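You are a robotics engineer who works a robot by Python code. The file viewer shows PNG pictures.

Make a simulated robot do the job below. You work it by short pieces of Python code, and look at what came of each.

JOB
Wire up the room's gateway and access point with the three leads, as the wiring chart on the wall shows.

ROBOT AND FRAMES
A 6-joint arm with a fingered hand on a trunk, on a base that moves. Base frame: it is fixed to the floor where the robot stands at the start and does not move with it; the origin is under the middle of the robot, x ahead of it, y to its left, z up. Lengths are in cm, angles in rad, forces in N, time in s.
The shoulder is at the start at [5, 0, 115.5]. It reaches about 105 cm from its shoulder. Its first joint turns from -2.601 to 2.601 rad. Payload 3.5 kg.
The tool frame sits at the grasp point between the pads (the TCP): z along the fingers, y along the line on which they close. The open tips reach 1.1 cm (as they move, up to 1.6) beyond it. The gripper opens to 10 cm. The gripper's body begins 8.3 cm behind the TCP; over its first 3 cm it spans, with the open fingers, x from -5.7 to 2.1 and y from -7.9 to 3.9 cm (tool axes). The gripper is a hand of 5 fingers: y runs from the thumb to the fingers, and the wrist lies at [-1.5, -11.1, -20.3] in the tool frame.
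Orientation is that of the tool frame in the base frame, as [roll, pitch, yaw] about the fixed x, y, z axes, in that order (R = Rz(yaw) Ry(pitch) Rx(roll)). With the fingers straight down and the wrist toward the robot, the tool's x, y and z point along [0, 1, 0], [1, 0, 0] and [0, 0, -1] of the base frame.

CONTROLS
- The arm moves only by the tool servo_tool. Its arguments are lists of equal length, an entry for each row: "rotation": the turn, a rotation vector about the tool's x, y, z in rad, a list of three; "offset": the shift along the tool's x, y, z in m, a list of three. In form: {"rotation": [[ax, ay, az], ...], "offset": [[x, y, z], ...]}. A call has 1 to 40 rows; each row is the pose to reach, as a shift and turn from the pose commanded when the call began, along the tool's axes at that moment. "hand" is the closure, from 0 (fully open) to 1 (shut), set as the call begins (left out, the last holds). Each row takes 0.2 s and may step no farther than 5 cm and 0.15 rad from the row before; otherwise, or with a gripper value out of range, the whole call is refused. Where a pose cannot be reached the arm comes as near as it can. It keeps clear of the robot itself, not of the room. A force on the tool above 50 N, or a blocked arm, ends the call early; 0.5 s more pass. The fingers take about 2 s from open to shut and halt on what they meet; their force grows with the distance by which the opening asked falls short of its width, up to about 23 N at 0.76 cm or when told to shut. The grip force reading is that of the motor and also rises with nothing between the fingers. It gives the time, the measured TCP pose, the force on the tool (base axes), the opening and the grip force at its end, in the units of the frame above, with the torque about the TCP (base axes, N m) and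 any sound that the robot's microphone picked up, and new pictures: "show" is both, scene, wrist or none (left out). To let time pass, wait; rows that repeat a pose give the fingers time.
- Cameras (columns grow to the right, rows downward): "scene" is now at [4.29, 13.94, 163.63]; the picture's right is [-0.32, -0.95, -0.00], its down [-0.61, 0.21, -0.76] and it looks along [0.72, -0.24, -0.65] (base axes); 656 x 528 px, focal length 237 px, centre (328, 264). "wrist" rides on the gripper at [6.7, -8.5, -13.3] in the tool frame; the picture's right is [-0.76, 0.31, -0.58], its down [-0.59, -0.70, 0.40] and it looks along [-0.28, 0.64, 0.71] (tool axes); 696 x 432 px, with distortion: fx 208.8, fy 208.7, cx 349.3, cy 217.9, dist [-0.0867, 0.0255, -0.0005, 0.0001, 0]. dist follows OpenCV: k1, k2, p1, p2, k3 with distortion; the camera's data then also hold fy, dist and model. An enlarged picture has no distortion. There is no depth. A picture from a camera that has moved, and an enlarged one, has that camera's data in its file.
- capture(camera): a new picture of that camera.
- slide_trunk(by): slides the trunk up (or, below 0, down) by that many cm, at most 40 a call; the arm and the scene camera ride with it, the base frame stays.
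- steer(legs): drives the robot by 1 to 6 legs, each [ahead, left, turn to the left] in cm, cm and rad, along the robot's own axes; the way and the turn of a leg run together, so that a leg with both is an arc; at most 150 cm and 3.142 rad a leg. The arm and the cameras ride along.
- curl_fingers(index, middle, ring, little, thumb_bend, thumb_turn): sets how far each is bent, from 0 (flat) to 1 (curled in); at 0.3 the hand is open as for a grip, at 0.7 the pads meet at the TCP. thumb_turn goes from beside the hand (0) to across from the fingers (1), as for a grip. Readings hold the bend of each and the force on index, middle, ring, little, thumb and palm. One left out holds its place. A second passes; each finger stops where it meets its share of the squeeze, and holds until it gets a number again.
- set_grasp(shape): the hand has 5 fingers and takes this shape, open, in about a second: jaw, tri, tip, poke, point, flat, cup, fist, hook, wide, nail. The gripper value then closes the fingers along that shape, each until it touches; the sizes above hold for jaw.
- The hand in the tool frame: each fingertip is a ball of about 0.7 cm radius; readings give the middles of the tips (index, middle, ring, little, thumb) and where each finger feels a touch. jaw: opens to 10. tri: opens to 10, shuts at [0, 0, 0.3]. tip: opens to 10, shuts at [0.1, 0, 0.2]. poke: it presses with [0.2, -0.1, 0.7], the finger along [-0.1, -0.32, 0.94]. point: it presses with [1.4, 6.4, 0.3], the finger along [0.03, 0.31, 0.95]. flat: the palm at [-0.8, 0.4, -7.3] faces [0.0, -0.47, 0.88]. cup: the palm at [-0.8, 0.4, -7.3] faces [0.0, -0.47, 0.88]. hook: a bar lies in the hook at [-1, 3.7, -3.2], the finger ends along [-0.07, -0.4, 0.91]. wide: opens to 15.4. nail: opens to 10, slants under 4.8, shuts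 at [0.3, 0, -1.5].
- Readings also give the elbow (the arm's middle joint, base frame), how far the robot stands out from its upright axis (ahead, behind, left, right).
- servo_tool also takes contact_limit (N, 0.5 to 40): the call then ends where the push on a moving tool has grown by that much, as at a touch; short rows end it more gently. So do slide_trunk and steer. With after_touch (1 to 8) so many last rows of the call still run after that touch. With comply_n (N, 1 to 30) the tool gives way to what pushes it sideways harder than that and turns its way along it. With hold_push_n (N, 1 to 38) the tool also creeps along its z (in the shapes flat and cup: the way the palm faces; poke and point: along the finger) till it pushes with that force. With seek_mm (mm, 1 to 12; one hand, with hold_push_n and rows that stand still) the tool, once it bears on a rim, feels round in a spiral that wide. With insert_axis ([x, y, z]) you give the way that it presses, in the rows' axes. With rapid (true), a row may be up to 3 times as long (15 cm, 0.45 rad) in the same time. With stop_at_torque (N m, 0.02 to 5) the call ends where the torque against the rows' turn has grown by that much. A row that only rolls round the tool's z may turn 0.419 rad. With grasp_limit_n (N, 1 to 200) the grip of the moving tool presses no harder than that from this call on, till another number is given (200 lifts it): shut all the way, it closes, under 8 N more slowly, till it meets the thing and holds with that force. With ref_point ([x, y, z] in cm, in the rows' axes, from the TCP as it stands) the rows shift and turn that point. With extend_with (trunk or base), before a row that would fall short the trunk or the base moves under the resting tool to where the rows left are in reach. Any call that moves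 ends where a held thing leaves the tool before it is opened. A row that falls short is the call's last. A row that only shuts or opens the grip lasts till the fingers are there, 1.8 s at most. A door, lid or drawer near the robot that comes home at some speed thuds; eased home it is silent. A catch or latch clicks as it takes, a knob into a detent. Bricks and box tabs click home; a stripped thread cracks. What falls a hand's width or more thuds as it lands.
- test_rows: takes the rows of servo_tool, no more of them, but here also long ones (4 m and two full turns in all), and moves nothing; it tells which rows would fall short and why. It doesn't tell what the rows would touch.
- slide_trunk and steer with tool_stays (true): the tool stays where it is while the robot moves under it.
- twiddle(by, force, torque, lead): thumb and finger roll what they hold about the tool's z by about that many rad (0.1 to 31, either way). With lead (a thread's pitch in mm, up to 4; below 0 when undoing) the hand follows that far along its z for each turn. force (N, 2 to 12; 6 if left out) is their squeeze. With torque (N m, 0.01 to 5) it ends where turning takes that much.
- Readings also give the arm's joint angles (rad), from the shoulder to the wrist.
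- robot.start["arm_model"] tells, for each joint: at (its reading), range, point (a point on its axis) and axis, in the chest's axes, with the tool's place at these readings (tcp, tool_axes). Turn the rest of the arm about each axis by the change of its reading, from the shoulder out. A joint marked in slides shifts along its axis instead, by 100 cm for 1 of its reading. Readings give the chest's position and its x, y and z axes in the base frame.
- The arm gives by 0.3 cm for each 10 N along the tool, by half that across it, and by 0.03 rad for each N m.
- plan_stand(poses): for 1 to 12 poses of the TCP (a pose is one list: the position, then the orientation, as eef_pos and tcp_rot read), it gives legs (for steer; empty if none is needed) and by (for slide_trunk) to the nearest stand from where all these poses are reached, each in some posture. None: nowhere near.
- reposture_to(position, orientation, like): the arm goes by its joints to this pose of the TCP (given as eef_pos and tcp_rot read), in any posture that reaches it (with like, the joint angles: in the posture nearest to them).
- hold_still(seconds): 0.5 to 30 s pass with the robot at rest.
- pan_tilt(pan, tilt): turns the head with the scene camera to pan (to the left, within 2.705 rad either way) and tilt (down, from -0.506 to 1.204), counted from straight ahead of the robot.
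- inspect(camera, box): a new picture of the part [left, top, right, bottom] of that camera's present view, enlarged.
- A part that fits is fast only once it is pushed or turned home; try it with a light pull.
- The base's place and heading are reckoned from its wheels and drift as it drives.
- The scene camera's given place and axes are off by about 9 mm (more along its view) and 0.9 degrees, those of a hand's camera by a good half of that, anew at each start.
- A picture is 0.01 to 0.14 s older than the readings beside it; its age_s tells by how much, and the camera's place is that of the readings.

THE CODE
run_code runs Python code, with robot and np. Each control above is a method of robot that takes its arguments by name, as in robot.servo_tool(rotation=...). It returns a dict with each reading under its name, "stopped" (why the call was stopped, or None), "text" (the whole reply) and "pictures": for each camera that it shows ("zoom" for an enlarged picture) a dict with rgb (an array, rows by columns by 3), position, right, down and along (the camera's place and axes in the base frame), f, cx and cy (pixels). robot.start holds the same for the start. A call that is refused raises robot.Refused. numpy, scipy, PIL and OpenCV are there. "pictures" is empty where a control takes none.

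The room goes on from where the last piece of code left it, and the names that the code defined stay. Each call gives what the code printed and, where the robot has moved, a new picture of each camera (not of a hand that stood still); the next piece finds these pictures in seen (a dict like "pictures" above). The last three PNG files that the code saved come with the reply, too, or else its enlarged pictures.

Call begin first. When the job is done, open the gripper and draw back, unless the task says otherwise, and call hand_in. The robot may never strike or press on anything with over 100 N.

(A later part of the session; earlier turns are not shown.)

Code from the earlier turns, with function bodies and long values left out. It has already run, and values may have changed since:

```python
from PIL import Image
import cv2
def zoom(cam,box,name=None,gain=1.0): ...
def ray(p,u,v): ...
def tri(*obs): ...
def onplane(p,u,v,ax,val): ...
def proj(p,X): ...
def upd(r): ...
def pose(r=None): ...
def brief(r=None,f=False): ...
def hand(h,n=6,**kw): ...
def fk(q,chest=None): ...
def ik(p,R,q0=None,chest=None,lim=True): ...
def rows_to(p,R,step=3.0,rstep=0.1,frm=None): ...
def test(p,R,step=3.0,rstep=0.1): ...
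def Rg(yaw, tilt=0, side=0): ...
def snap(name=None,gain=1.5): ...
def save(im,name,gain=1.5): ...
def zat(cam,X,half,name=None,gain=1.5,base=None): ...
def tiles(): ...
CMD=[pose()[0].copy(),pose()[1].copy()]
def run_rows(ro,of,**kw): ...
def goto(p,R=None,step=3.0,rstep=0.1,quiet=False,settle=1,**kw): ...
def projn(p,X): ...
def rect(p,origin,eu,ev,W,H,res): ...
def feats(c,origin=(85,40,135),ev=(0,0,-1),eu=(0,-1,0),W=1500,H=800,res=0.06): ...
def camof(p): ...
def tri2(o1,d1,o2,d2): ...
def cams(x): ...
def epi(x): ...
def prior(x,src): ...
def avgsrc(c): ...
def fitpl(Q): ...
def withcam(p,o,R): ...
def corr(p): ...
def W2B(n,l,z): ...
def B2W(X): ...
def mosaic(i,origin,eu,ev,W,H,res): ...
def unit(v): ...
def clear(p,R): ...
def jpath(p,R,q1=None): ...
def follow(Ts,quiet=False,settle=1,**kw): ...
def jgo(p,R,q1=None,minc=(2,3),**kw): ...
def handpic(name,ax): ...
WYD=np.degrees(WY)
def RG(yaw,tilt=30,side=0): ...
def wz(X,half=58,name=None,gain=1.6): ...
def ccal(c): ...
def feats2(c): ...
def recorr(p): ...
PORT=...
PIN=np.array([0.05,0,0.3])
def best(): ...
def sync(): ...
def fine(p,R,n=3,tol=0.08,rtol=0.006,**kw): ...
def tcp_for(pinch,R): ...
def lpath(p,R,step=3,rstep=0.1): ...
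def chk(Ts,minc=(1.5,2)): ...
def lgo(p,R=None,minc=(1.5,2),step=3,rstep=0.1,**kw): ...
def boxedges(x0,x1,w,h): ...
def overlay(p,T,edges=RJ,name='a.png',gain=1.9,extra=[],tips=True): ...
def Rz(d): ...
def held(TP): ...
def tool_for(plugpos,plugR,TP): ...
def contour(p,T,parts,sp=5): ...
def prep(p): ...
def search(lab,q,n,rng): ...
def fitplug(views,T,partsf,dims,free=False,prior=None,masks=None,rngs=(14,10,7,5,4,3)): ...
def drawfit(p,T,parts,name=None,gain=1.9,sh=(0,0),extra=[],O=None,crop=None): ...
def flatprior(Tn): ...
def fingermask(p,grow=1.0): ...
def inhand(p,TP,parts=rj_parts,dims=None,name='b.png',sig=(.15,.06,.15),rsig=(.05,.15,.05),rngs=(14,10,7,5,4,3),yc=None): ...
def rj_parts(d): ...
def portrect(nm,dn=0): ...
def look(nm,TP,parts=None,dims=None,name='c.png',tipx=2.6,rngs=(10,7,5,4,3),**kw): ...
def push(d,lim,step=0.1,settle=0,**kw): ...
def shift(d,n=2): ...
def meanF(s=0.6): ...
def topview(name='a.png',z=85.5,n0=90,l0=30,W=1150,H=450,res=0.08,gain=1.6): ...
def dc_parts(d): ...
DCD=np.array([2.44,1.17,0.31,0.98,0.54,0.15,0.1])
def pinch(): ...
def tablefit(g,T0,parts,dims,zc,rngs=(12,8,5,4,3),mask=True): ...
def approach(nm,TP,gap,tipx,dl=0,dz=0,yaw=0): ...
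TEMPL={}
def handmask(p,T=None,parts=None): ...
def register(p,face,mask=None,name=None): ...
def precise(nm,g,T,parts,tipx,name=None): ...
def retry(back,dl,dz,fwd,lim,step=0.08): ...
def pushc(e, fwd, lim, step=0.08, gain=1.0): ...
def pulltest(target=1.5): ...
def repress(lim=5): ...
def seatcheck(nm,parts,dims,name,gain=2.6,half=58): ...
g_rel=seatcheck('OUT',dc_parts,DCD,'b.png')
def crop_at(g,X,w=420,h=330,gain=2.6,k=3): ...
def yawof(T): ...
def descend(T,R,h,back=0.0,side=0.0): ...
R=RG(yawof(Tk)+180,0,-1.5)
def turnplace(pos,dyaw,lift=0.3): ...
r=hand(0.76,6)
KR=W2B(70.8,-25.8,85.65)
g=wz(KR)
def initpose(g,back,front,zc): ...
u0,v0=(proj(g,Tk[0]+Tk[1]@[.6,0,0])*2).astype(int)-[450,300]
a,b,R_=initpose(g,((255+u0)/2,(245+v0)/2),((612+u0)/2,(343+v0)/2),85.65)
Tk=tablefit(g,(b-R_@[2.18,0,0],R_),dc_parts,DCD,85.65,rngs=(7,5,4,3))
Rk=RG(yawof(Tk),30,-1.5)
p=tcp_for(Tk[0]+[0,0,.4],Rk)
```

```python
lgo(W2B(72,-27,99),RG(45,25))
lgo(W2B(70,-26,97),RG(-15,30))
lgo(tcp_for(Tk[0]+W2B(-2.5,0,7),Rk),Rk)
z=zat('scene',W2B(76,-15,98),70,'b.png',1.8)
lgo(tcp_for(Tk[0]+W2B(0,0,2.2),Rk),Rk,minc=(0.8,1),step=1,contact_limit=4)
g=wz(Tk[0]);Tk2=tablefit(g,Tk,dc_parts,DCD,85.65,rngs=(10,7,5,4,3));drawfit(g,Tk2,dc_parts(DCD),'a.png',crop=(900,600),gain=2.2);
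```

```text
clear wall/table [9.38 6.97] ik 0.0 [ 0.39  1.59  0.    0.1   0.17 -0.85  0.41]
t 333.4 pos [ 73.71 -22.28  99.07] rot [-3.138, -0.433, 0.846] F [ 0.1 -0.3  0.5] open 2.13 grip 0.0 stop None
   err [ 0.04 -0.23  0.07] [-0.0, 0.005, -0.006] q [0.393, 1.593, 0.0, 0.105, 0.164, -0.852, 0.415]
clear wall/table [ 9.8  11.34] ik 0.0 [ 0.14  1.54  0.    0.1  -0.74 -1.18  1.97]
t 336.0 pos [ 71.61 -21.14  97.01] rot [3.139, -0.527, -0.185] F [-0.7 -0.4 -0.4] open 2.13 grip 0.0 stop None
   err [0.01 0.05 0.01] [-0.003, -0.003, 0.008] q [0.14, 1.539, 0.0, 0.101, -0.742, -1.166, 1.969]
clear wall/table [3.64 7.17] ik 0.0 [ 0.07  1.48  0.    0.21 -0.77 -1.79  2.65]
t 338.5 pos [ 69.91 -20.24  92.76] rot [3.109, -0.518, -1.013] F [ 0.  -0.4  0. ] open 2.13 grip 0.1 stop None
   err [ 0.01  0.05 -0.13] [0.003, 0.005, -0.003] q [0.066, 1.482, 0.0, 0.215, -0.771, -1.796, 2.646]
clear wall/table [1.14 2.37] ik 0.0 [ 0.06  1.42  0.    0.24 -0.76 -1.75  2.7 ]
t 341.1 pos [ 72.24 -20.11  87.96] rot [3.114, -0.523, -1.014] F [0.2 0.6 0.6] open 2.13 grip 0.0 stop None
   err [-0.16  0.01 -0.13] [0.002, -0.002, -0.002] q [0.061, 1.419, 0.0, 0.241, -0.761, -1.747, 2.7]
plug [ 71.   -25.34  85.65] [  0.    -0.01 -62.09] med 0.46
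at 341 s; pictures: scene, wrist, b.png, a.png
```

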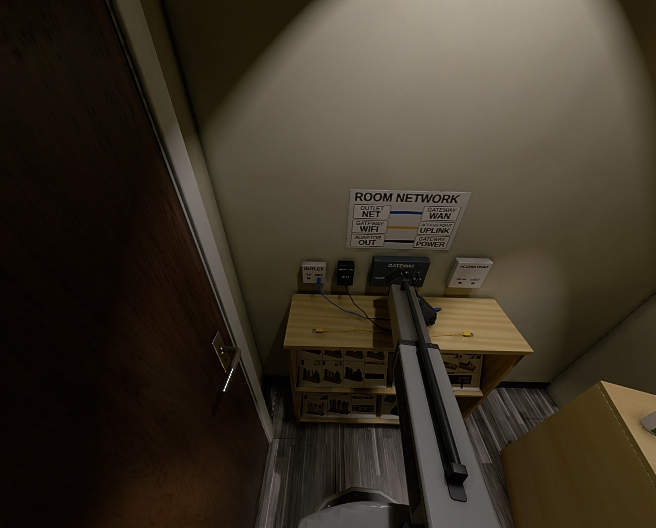

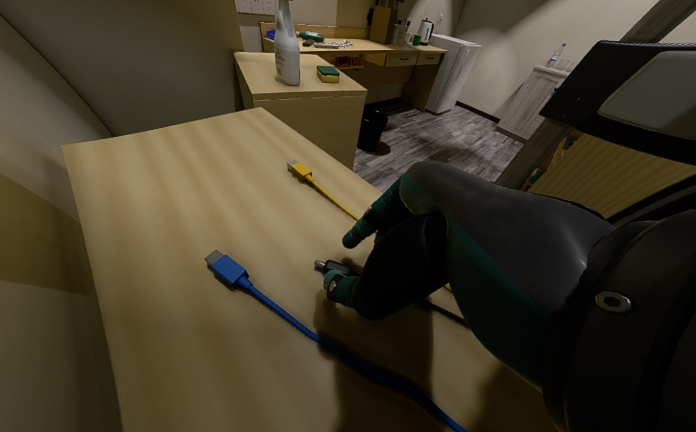

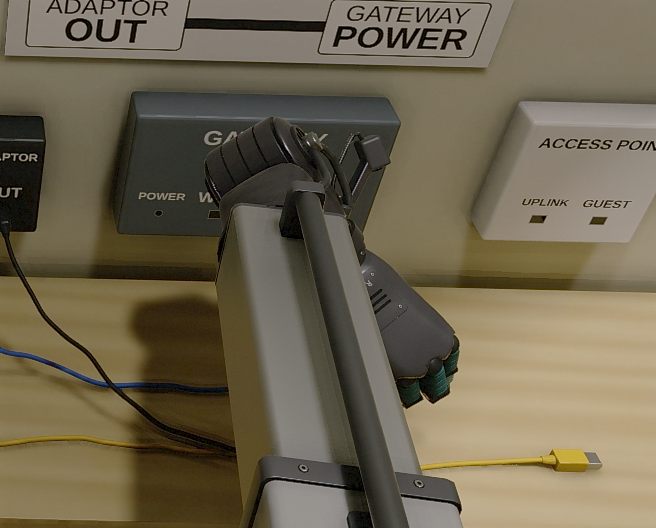

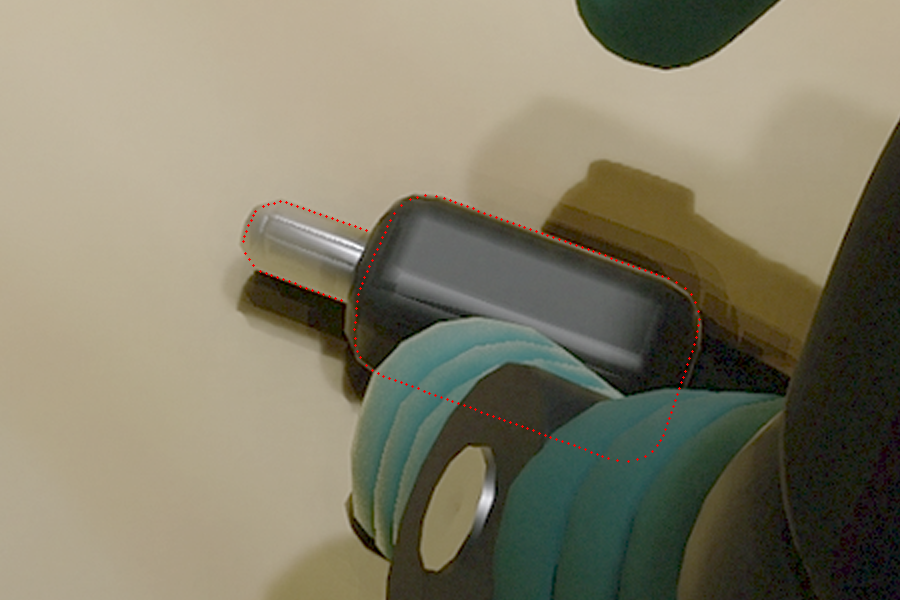

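```python
Tk=((Tk[0]+2*Tk2[0])/3,Tk2[1]);Rk=RG(-62.3,30,-1.5)
KP=Tk[0]-Tk[1]@[0.22,0,0];KP[2]=86.0
fine(tcp_for(KP+[0,0,1.2],Rk),Rk,n=2,tol=0.13,contact_limit=3)
r=push((0,0,-1.6),4,step=0.1);print('target',B2W(KP),r['finger forces'],r.get('touch'))
g=wz(Tk[0],name='a.png',gain=2.2)
r=hand(1.0,12,grasp_limit_n=5);brief(f=True);print(r.get('touch'))
sync();TK=(CMD[1].T@(Tk[0]-CMD[0]),CMD[1].T@Tk[1]);print(TK[0])
r=goto(CMD[0]+W2B(0,0,1.2),step=0.25);r=upd(robot.hold_still(seconds=2));brief(f=True);print(r.get('touch'))
TK=(np.array([TK[0][0],0.33,TK[0][2]]),TK[1])
g=wz(held(TK)[0]);TK,T=inhand(g,TK,parts=dc_parts,dims=DCD,name='b.png',rsig=(.06,.05,.1))
```

```text
fine err(wall) [-0.1   0.05 -0.03] [0.002, -0.003, -0.0] F [ 0.22  0.29 -0.1 ]
push: pinch [ 70.94 -25.03  86.13] F [ 0.09 -0.21  0.7 ] grip 0.0 stop stopped in row 15: the force on the tool changed by as much as was asked; the commanded pose now lies on the row's line, as far along as the tool got []
target [ 70.88 -25.08  86.  ] [0.0, 0.0, 0.0, 0.1, 0.1, 0.0] None
t 348.9 pos [ 72.24 -19.97  86.38] rot [3.116, -0.525, -1.006] F [0.1 0.3 0.2] open 0.87 grip 5.2 stop None
  tips [[0.13, 1.38, 0.23], [-0.79, -1.58, -4.55], [-2.32, -1.91, -5.28], [-3.3, -1.8, -6.01], [0.08, -0.98, 0.21]] ff [4.4, 0.1, 0.0, 0.0, 4.3, 0.0] bend [0.65, 1.0, 1.0, 1.0, 0.67, 1.0]
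[[0.15, 0.73, 0.25], None, None, None, [-0.14, -0.43, 0.32]]
[0.03 0.07 0.84]
t 350.4 pos [ 72.29 -20.19  87.4 ] rot [3.116, -0.525, -1.006] F [0.8 0.5 0. ] open 0.87 grip 4.9 stop None
   err [-0.08 -0.21 -0.16] [-0.001, -0.002, 0.0] q [0.063, 1.412, 0.0, 0.241, -0.763, -1.735, 2.7]
t 352.4 pos [ 72.29 -20.19  87.38] rot [3.116, -0.525, -1.006] F [ 0.1  0.5 -0.2] open 0.72 grip 5.1 stop None
  tips [[0.13, 1.38, 0.23], [-0.79, -1.58, -4.55], [-2.32, -1.91, -5.28], [-3.3, -1.8, -6.01], [0.05, -1.11, 0.32]] ff [4.8, 0.0, 0.0, 0.0, 4.9, 0.0] bend [0.65, 1.0, 1.0, 1.0, 0.69, 1.0]
[[0.22, 0.78, 0.3], None, None, None, [0.08, -0.31, 0.25]]
plug in tool [0.22 0.26 0.82] rel. to level grasp (roll,pitch,yaw) [ 0.52  2.45 -3.78] n 81 med 0.15 sd [0.03 0.03 0.07 1.51 2.18 0.76]
  wall frame: centre [ 70.85 -25.63  86.82] rpy [ -0.76   2.32 -66.15]
at 352 s; pictures: scene, wrist, a.png, b.png
```

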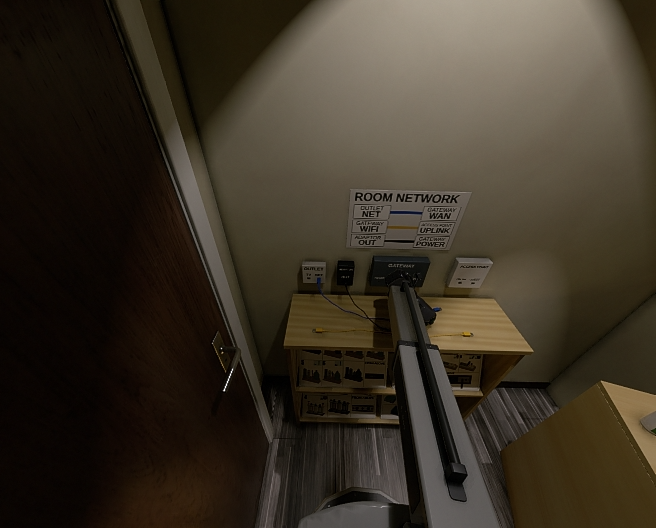

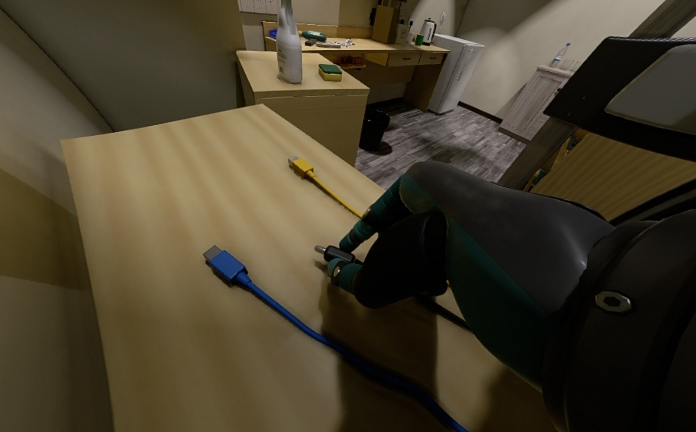

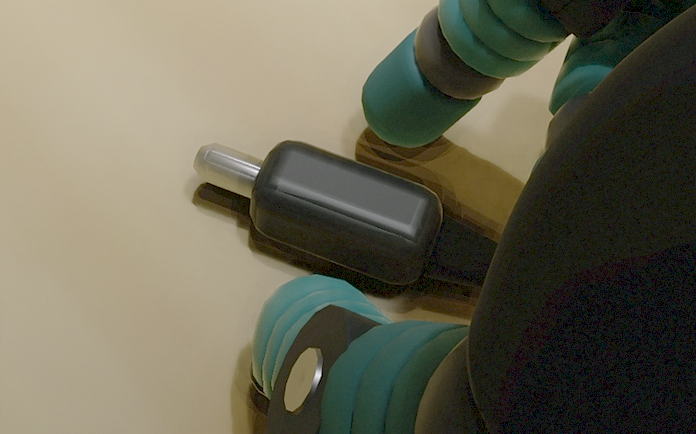

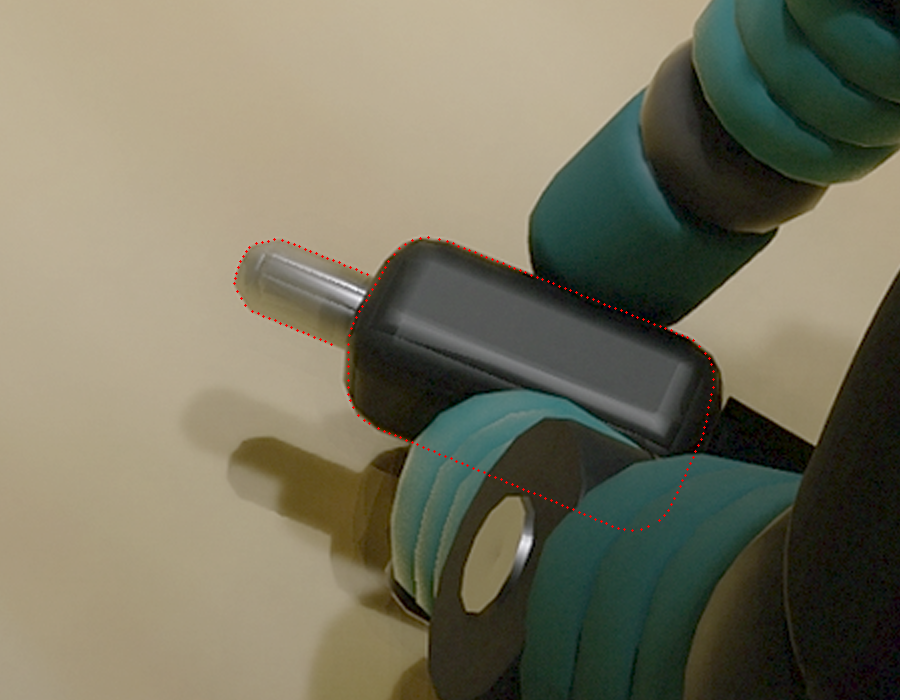

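```python
r=lgo(W2B(70.5,-23.5,94),RG(-50,30),minc=(0.5,0.5),step=1.0,rstep=0.05)
if not r['stopped']: r=lgo(W2B(74,-15,101),RG(-20,30),step=1.2,rstep=0.05)
if not r['stopped']:
    p,R=tool_for(W2B(77.5,-5.11,99),Rz(WYD),TK);r=lgo(p,R,step=1.2,rstep=0.05)
if not r['stopped']:
    p,R=tool_for(W2B(78.5,-5.11,95.96),Rz(WYD),TK);r=lgo(p,R,step=1.0,rstep=0.05)
brief(f=True);print(r.get('touch'))
TK1,T,g=look('POWER',TK,dc_parts,DCD,name='a.png',tipx=2.2,rsig=(.1,.1,.1),rngs=(16,12,8,5,4,3))
z=zat('scene',W2B(74,-15,88),110,'b.png',1.5)
```

```text
clear wall/table [1.92 2.65] ik 0.0 [ 0.04  1.5   0.    0.19 -0.79 -1.65  2.51]
t 354.3 pos [ 71.77 -18.56  93.99] rot [3.135, -0.524, -0.8] F [-0.4 -0.2  0.3] open 0.72 grip 5.2 stop None
   err [-0.16  0.1  -0.01] [-0.004, 0.004, 0.001] q [0.04, 1.501, 0.0, 0.192, -0.798, -1.651, 2.503]
clear wall/table [5.09 8.99] ik 0.0 [-0.06  1.61  0.    0.14 -0.79 -1.42  2.14]
t 356.9 pos [ 74.7   -9.88 101.02] rot [-3.139, -0.527, -0.284] F [-0.3  0.6  0.2] open 0.75 grip 4.9 stop None
   err [-0.15  0.07  0.02] [0.001, -0.004, -0.002] q [-0.063, 1.609, 0.0, 0.141, -0.787, -1.424, 2.142]
clear wall/table [ 5.72 13.89] ik 0.0 [-0.17  1.58  0.    0.11 -0.75 -1.15  1.96]
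t 359.6 pos [76.96  0.32 99.57] rot [3.134, -0.565, 0.138] F [-0.3  0.7  0.2] open 0.89 grip 5.4 stop None
   err [-0.05 -0.02 -0.  ] [0.005, 0.001, 0.0] q [-0.164, 1.576, 0.0, 0.113, -0.744, -1.154, 1.955]
clear wall/table [ 5.03 10.85] ik 0.0 [-0.16  1.52  0.    0.12 -0.77 -1.12  2.  ]
t 361.5 pos [78.    0.42 96.63] rot [3.124, -0.563, 0.144] F [-0.2  0.2 -0.3] open 0.9 grip 4.4 stop None
   err [-0.01  0.01  0.1 ] [-0.003, 0.002, 0.001] q [-0.164, 1.527, 0.0, 0.124, -0.766, -1.117, 1.993]
t 361.5 pos [78.    0.42 96.63] rot [3.124, -0.563, 0.144] F [-0.2  0.2 -0.3] open 0.9 grip 4.4 stop None
  tips [[0.06, 1.35, 0.32], [-0.79, -1.58, -4.55], [-2.32, -1.91, -5.28], [-3.3, -1.8, -6.01], [0.17, -0.9, 0.19]] ff [5.3, 0.0, 0.0, 0.1, 5.3, 0.1] bend [0.64, 1.0, 1.0, 1.0, 0.68, 1.0]
[[0.03, 0.85, 0.29], None, None, None, [0.02, -0.37, 0.35]]
plug in tool [0.2  0.31 0.8 ] rel. to level grasp (roll,pitch,yaw) [ 2.89  2.64 -2.59] n 72 med 0.04 sd [0.02 0.04 0.07 3.15 1.31 0.82]
  wall frame: centre [78.51 -5.22 96.15] rpy [2.08 0.25 1.23]
  nose tip - port [-3.08 -0.06  0.18]
at 362 s; pictures: scene, wrist, a.png, b.png
```

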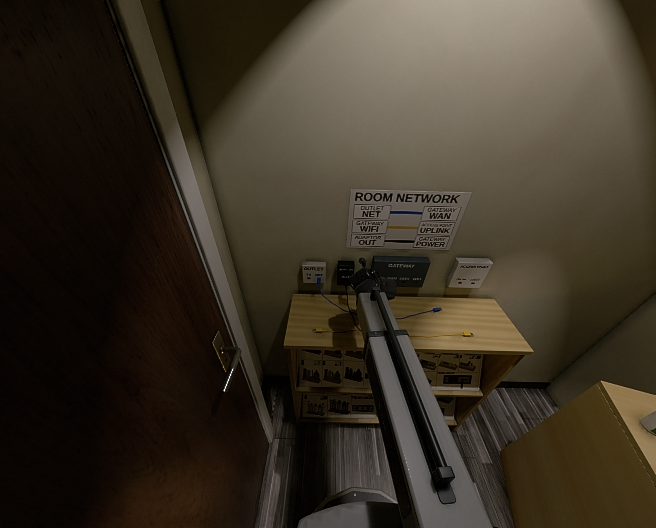

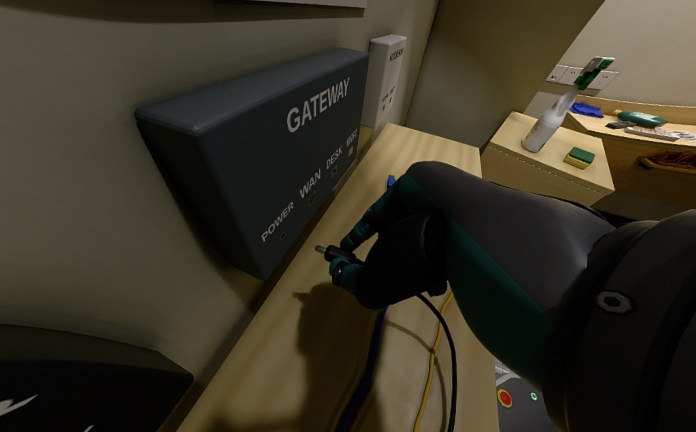

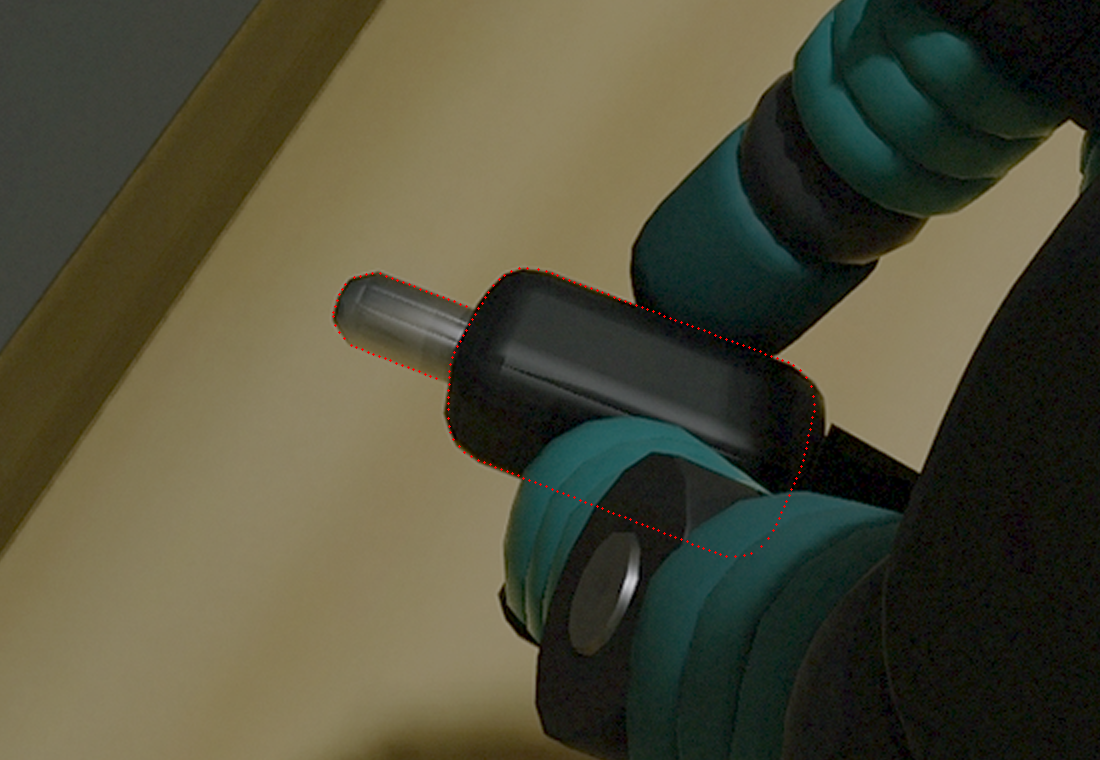

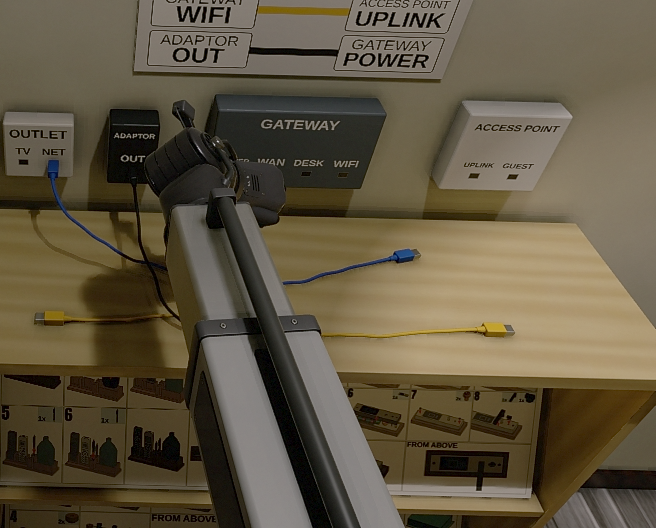

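```python
t=TEMPL['gw'];bad=cv2.dilate((t<0.05).astype(np.uint8),np.ones((9,9),np.uint8))>0;bad[250:]=False;t[bad]=np.median(t[150:250,20:120][~bad[150:250,20:120]])
def near(nm,TP,gap,tipx,yaw=0):
    n,l,z=PORT[nm];p,R=tool_for(W2B(n-tipx-gap,l,z),Rz(WYD+yaw),TP)
    sync();r=goto(p,R,step=0.8,rstep=0.04,contact_limit=3,quiet=True,settle=2)
    if r['stopped']: print('STOP',r['stopped'])
    sync()
def meas(nm,TP,parts,dims,tipx,name='a.png',gain=2.4,**kw):
    TPn,T,g=look(nm,TP,parts,dims,name=None,tipx=tipx,**kw)
    e,Tn,gn=precise(nm,g,T,parts(dims),tipx)
    drawfit(gn,Tn,parts(dims),name,gain=gain,extra=portrect(nm),crop=(900,600));return TPn,e,gn,Tn
near('POWER',TK1,0.45,2.2)
TK2,e,gn,Tn=meas('POWER',TK1,dc_parts,DCD,2.2,rsig=(.06,.04,.06))
```

```text
plug in tool [0.2  0.33 0.88] rel. to level grasp (roll,pitch,yaw) [ 3.74  2.36 -2.81] n 73 med 0.44 sd [0.02 0.05 0.07 2.59 1.16 0.8 ]
  wall frame: centre [81.16 -5.17 95.95] rpy [ 0.97 -0.64  0.01]
  nose tip - port [-0.43 -0.06  0.01]
  register: shift [-0.08  0.   -0.06] rot [0.0007, 0.0034, -0.0005] ncc 0.891 sd [0.   0.01 0.02]
  PRECISE tip - port [-0.56 -0.09 -0.04] rpy [ 0.87 -0.51 -0.1 ]
at 364 s; pictures: scene, wrist, a.png
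```

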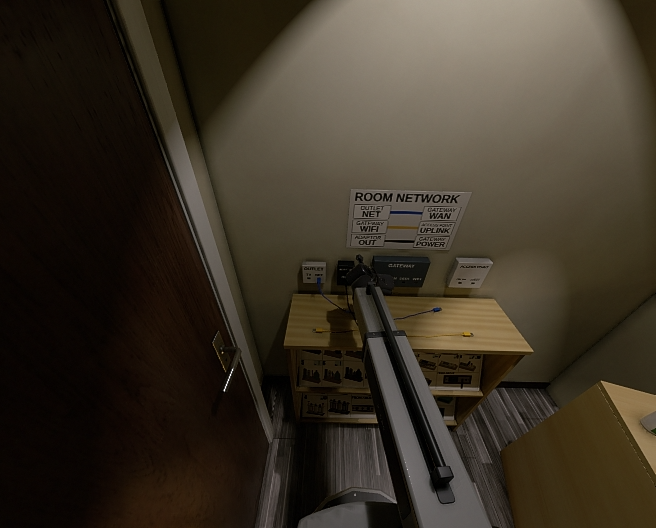

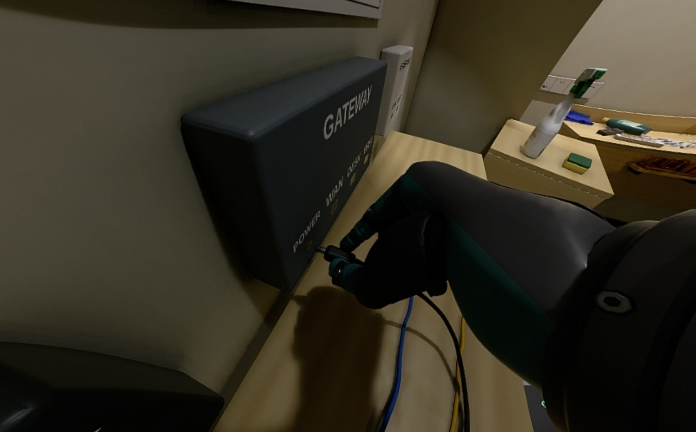

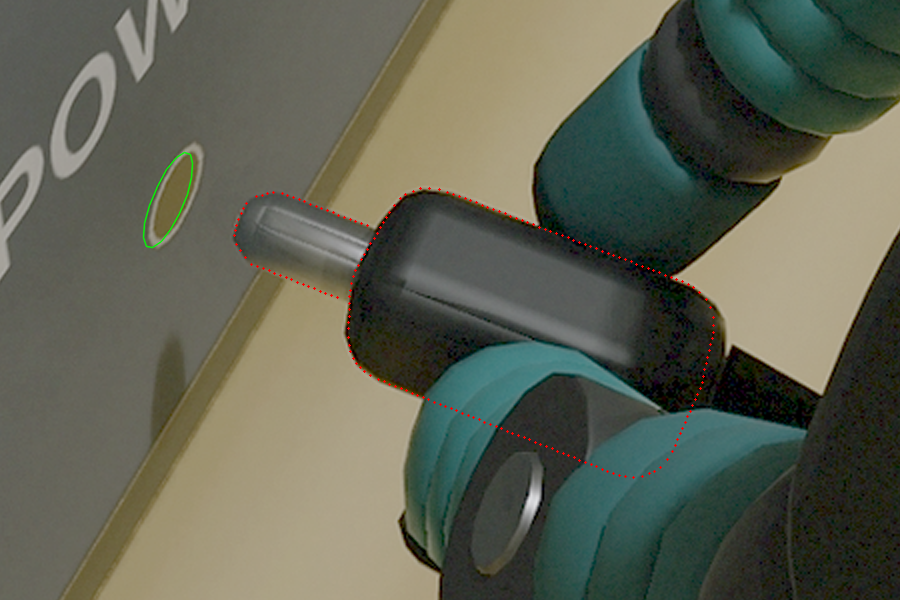

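```python
r=pushc(np.array([0,-0.05,-0.03]),1.1,3.5)
TK3,e,gn,Tn=meas('POWER',TK2,dc_parts,DCD,2.2,rsig=(.06,.04,.06))
```

```text
push: pinch [81.58 -4.72 96.32] F [-1.97 -2.47  0.1 ] grip 5.0 stop stopped in row 16: t []
plug in tool [0.12 0.37 0.85] rel. to level grasp (roll,pitch,yaw) [ 1.87  2.88 -5.35] n 61 med 0.16 sd [0.02 0.05 0.07 2.63 1.67 1.07]
  wall frame: centre [81.95 -5.09 95.92] rpy [-0.74 -0.23 -2.58]
  nose tip - port [ 0.36 -0.08 -0.04]
  register: shift [-0.05  0.   -0.08] rot [0.0005, 0.0035, -0.0005] ncc 0.882 sd [0.   0.01 0.02]
  PRECISE tip - port [ 0.26 -0.11 -0.11] rpy [-0.84 -0.1  -2.7 ]
at 368 s; pictures: scene, wrist, a.png
```

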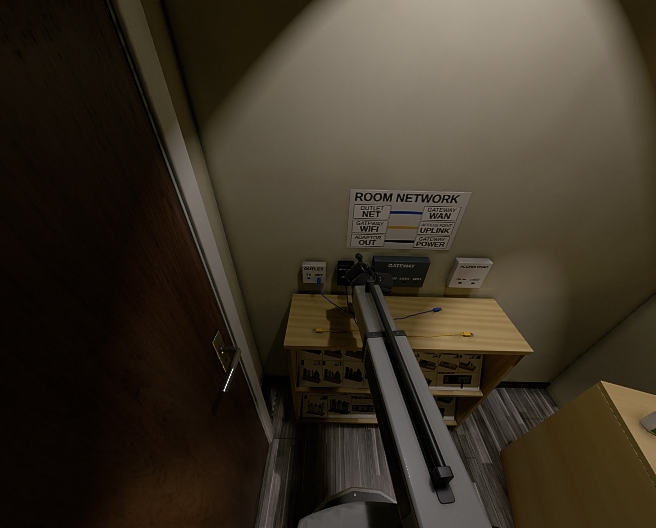

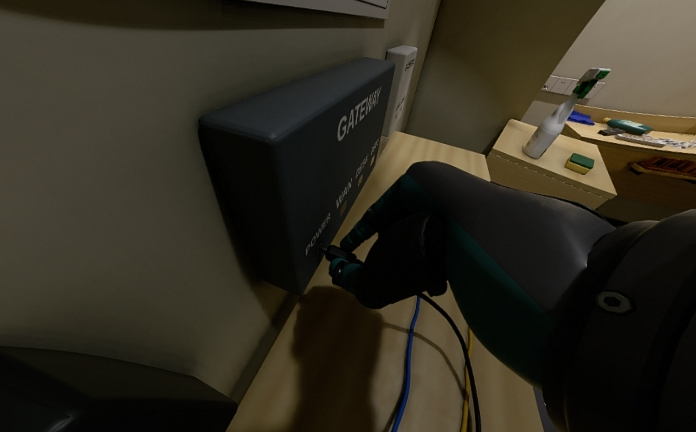

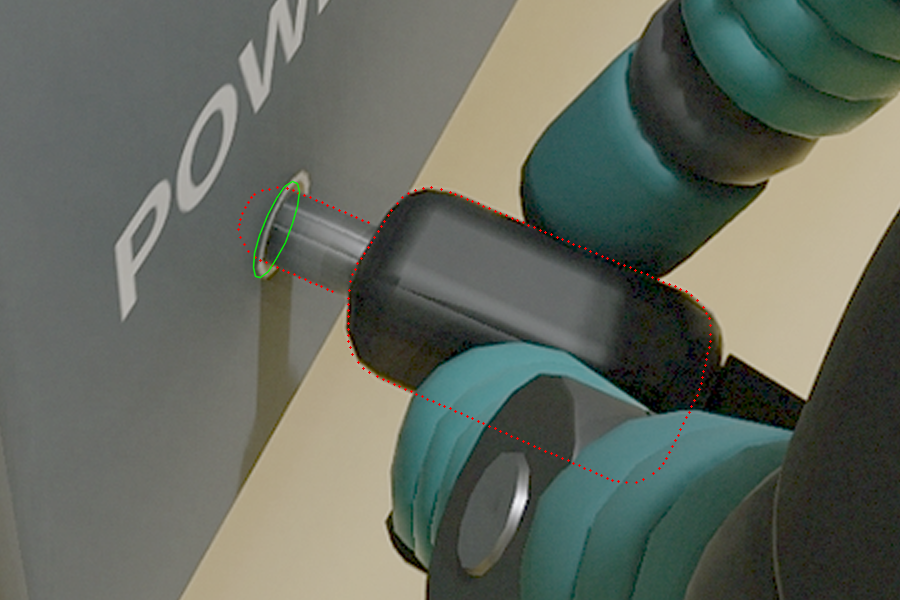

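```python
shift((0,-0.1,0));r=hand(1.0,3,grasp_limit_n=10);sync()
r=pushc(np.array([0,0,0]),0.5,6);print(meanF())
TK4,e,gn,Tn=meas('POWER',TK3,dc_parts,DCD,2.2,rsig=(.06,.04,.06),sig=(.3,.06,.3));brief(f=True)
```

```text
shift: pinch [81.43 -4.87 96.29] F [ 0.56 -0.64 -1.3 ] grip 5.1
push: pinch [81.8  -4.93 96.41] F [-2.27  0.56  0.  ] grip 9.9 stop stopped in row 9: th []
[-2.74 -0.14 -0.49]
plug in tool [0.13 0.38 0.84] rel. to level grasp (roll,pitch,yaw) [ 1.56  4.3  -0.63] n 58 med 0.38 sd [0.03 0.05 0.08 2.52 1.63 1.12]
  wall frame: centre [82.18 -5.32 96.02] rpy [-1.32  1.32  2.11]
  nose tip - port [ 0.59 -0.13  0.01]
  register: shift [-0.08  0.04 -0.14] rot [0.0003, 0.0048, -0.0009] ncc 0.881 sd [0.   0.01 0.02]
  PRECISE tip - port [ 0.43 -0.13 -0.13] rpy [-1.43  1.53  1.96]
t 372.5 pos [81.64  0.62 96.66] rot [3.082, -0.573, 0.15] F [-2.5  0.6 -0.4] open 0.79 grip 10.2 stop None
  tips [[0.06, 1.35, 0.32], [-0.79, -1.55, -4.9], [-2.28, -1.88, -5.5], [-3.3, -1.66, -6.19], [0.07, -0.77, 0.11]] ff [10.1, 0.0, 0.1, 0.0, 10.0, 0.1] bend [0.65, 1.0, 1.0, 1.0, 0.69, 1.0]
at 373 s; pictures: scene, wrist, a.png
```

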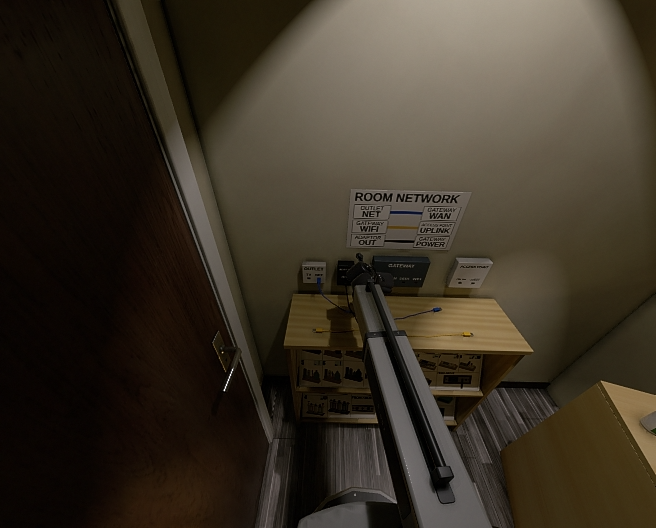

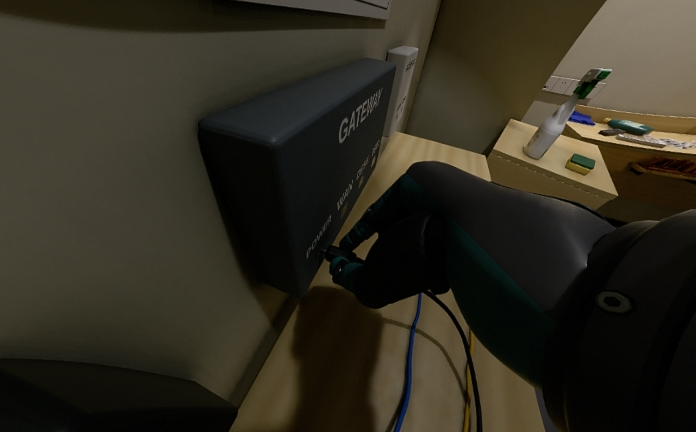

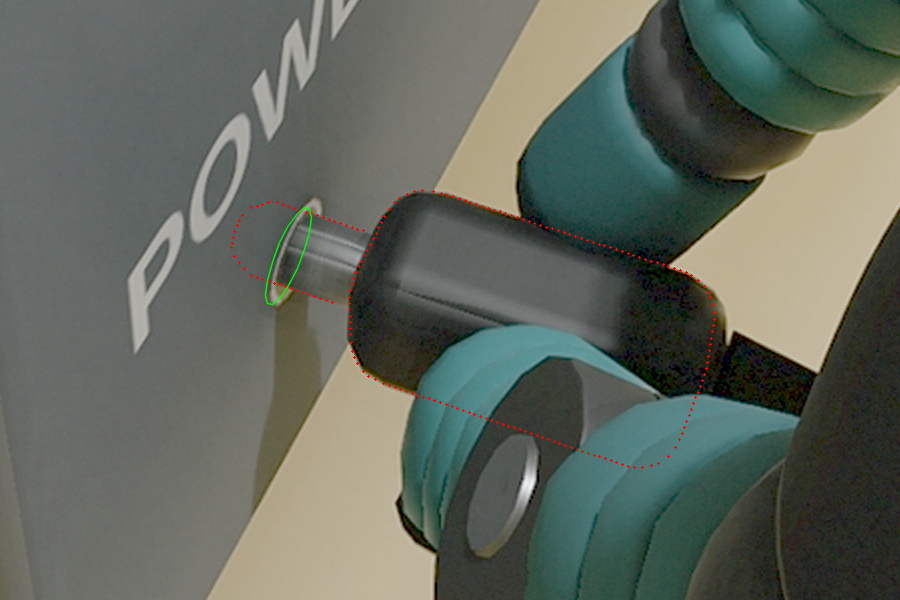

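```python
r=hand(1.0,3,grasp_limit_n=17);sync()
r=pushc(np.array([0,-0.03,0.03]),1.2,11);print(meanF());brief(f=True)
gP=wz(W2B(*PORT['POWER']),name='a.png',gain=2.4)
```

```text
push: pinch [82.26 -4.84 96.31] F [-5.    0.24  0.1 ] grip 17.0 stop stopped in row 17: t ['heard: snap']
[-5.46 -0.77  0.11]
t 378.0 pos [82.14  0.74 96.51] rot [3.078, -0.569, 0.143] F [-5.9 -1.5  0. ] open 0.75 grip 16.5 stop None
  tips [[0.18, 1.32, 0.31], [-0.79, -1.55, -4.9], [-2.28, -1.88, -5.5], [-3.3, -1.66, -6.19], [0.12, -0.69, 0.15]] ff [16.0, 0.1, 0.1, 0.0, 15.5, 0.0] bend [0.64, 1.0, 1.0, 1.0, 0.71, 1.0]
at 378 s; pictures: scene, wrist, a.png
```

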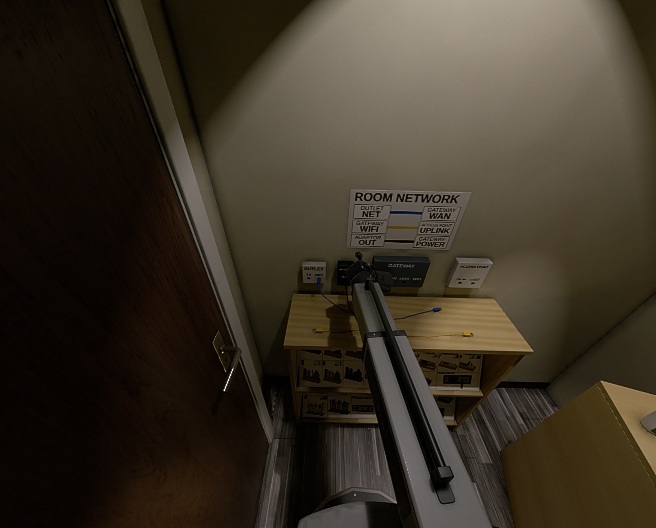

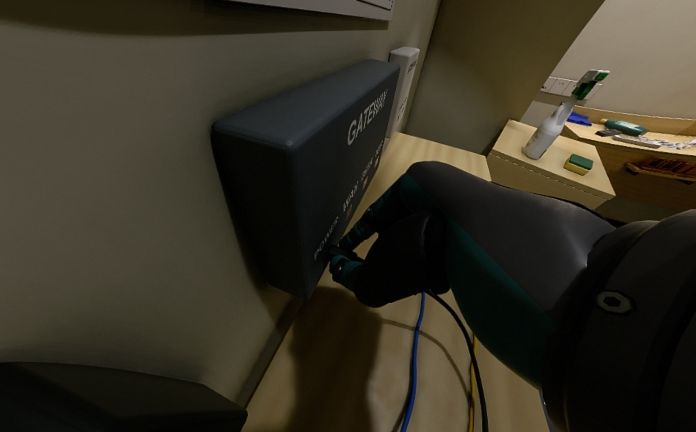

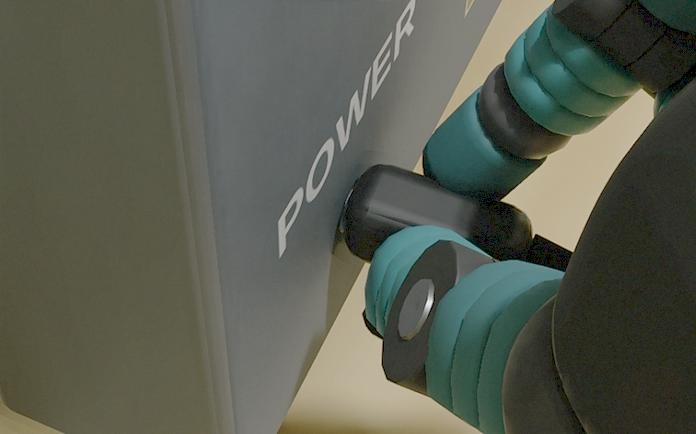

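```python
r=push((0.5,0,0),7,step=0.08);print(meanF())
r=push((-0.4,0,0),3,step=0.08);print(meanF())
r=hand(0.68,8);brief(f=True)
sync();goto(CMD[0]+W2B(-0.3,0,0),step=0.3,quiet=True)
g_relP=seatcheck('POWER',dc_parts,DCD,'b.png');print(B2W(g_relP['position']))
Image.fromarray(np.hstack([crop_at(g_rel,W2B(*PORT['OUT'])),crop_at(gP,W2B(*PORT['POWER'])),crop_at(g_relP,W2B(*PORT['POWER']))])).save('a.png')
```

```text
push: pinch [82.27 -4.85 96.3 ] F [-6.81  1.57 -0.4 ] grip 16.7 stop stopped in row 6: the force on the tool changed by as much as was asked; the commanded pose now lies on the row's line, as far along as the tool got []
[-6.42  0.57 -0.41]
push: pinch [82.1  -4.73 96.31] F [3.43 0.37 0.1 ] grip 16.8 stop None []
[2.29 0.61 0.31]
t 385.4 pos [81.98  0.76 96.58] rot [3.08, -0.57, 0.142] F [ 0.  -0.2  0.4] open 3.07 grip 0.1 stop None
  tips [[0.02, 2.29, 0.41], [-0.75, -1.24, -3.21], [-2.4, -1.72, -4.0], [-3.27, -1.54, -4.87], [-0.05, -2.36, 0.26]] ff [0.0, 0.1, 0.1, 0.1, 0.0, 0.0] bend [0.55, 0.91, 0.93, 0.96, 0.57, 1.0]
  register: shift [-0.04  0.04 -0.16] rot [0.0013, 0.0041, -0.0032] ncc 0.855 sd [0.   0.01 0.02]
[ 79.49   4.12 110.29]
at 386 s; pictures: scene, wrist, b.png, a.png
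```

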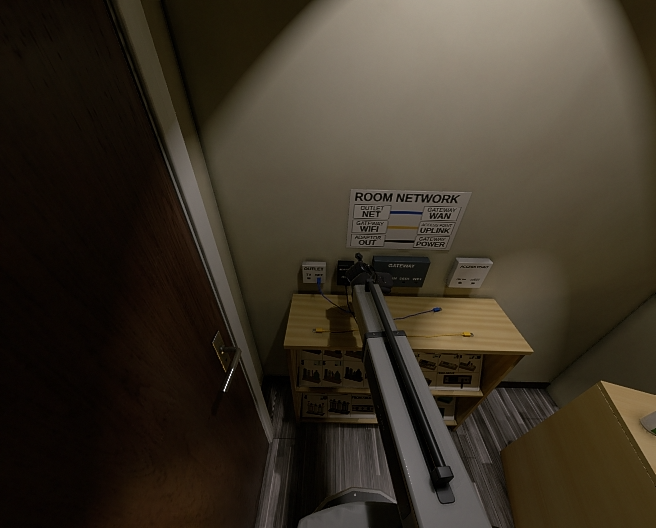

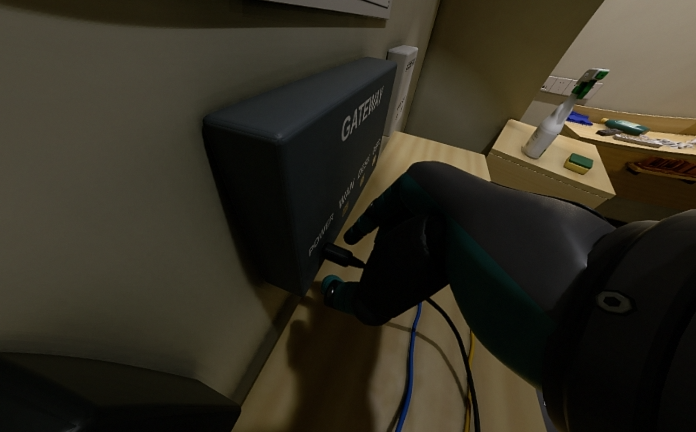

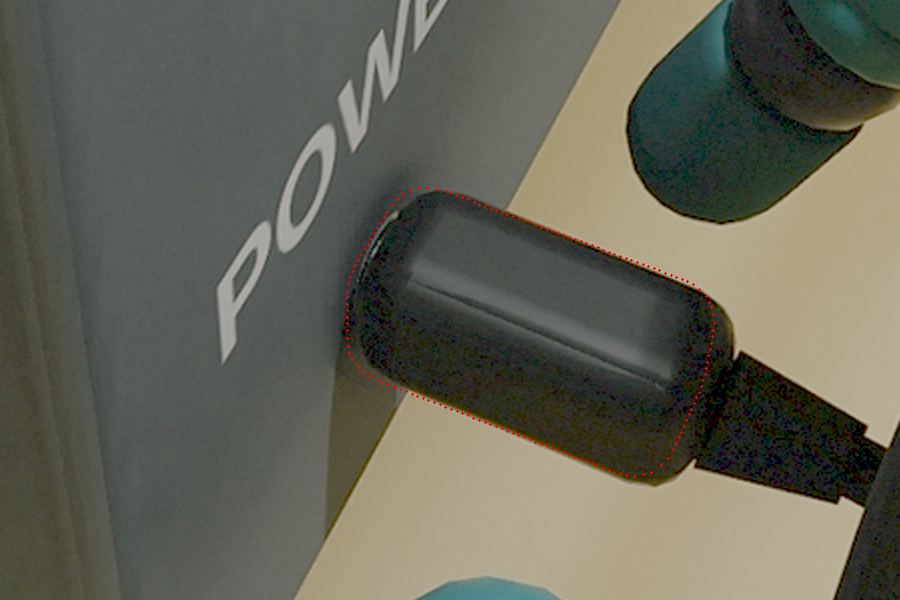

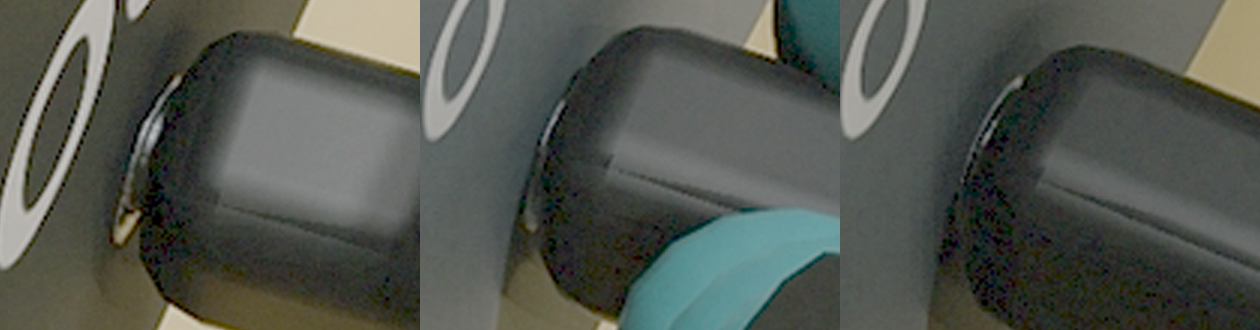

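```python
sync();pP,RP=CMD[0].copy(),CMD[1].copy()
goto(pP+W2B(-0.8,0,3.5),step=0.8,contact_limit=4,quiet=True)
goto(pP+W2B(-1.5,14.48,3.5),step=2,quiet=True)
sync();goto(pP+W2B(0,14.48,2),RP,step=1,quiet=True,contact_limit=3)
fine(pP+W2B(0,14.48,0),RP,n=2,tol=0.15,contact_limit=3)
g_relO=seatcheck('OUT',dc_parts,DCD,'b.png');print(B2W(g_relO['position']))
Image.fromarray(np.hstack([crop_at(g_relO,W2B(*PORT['OUT']),w=600,h=450,k=4),crop_at(g_relP,W2B(*PORT['POWER']),w=600,h=450,k=4)])).save('a.png')
```

```text
fine err(wall) [ 0.11 -0.13 -0.  ] [0.0, -0.0, 0.001] F [-0.29  0.12 -0.2 ]
  register: shift [-0.03  0.09 -0.06] rot [0.0007, 0.0008, 0.0002] ncc 0.992 sd [0.   0.01 0.01]
[ 79.61  18.5  110.39]
at 394 s; pictures: scene, wrist, b.png, a.png
```

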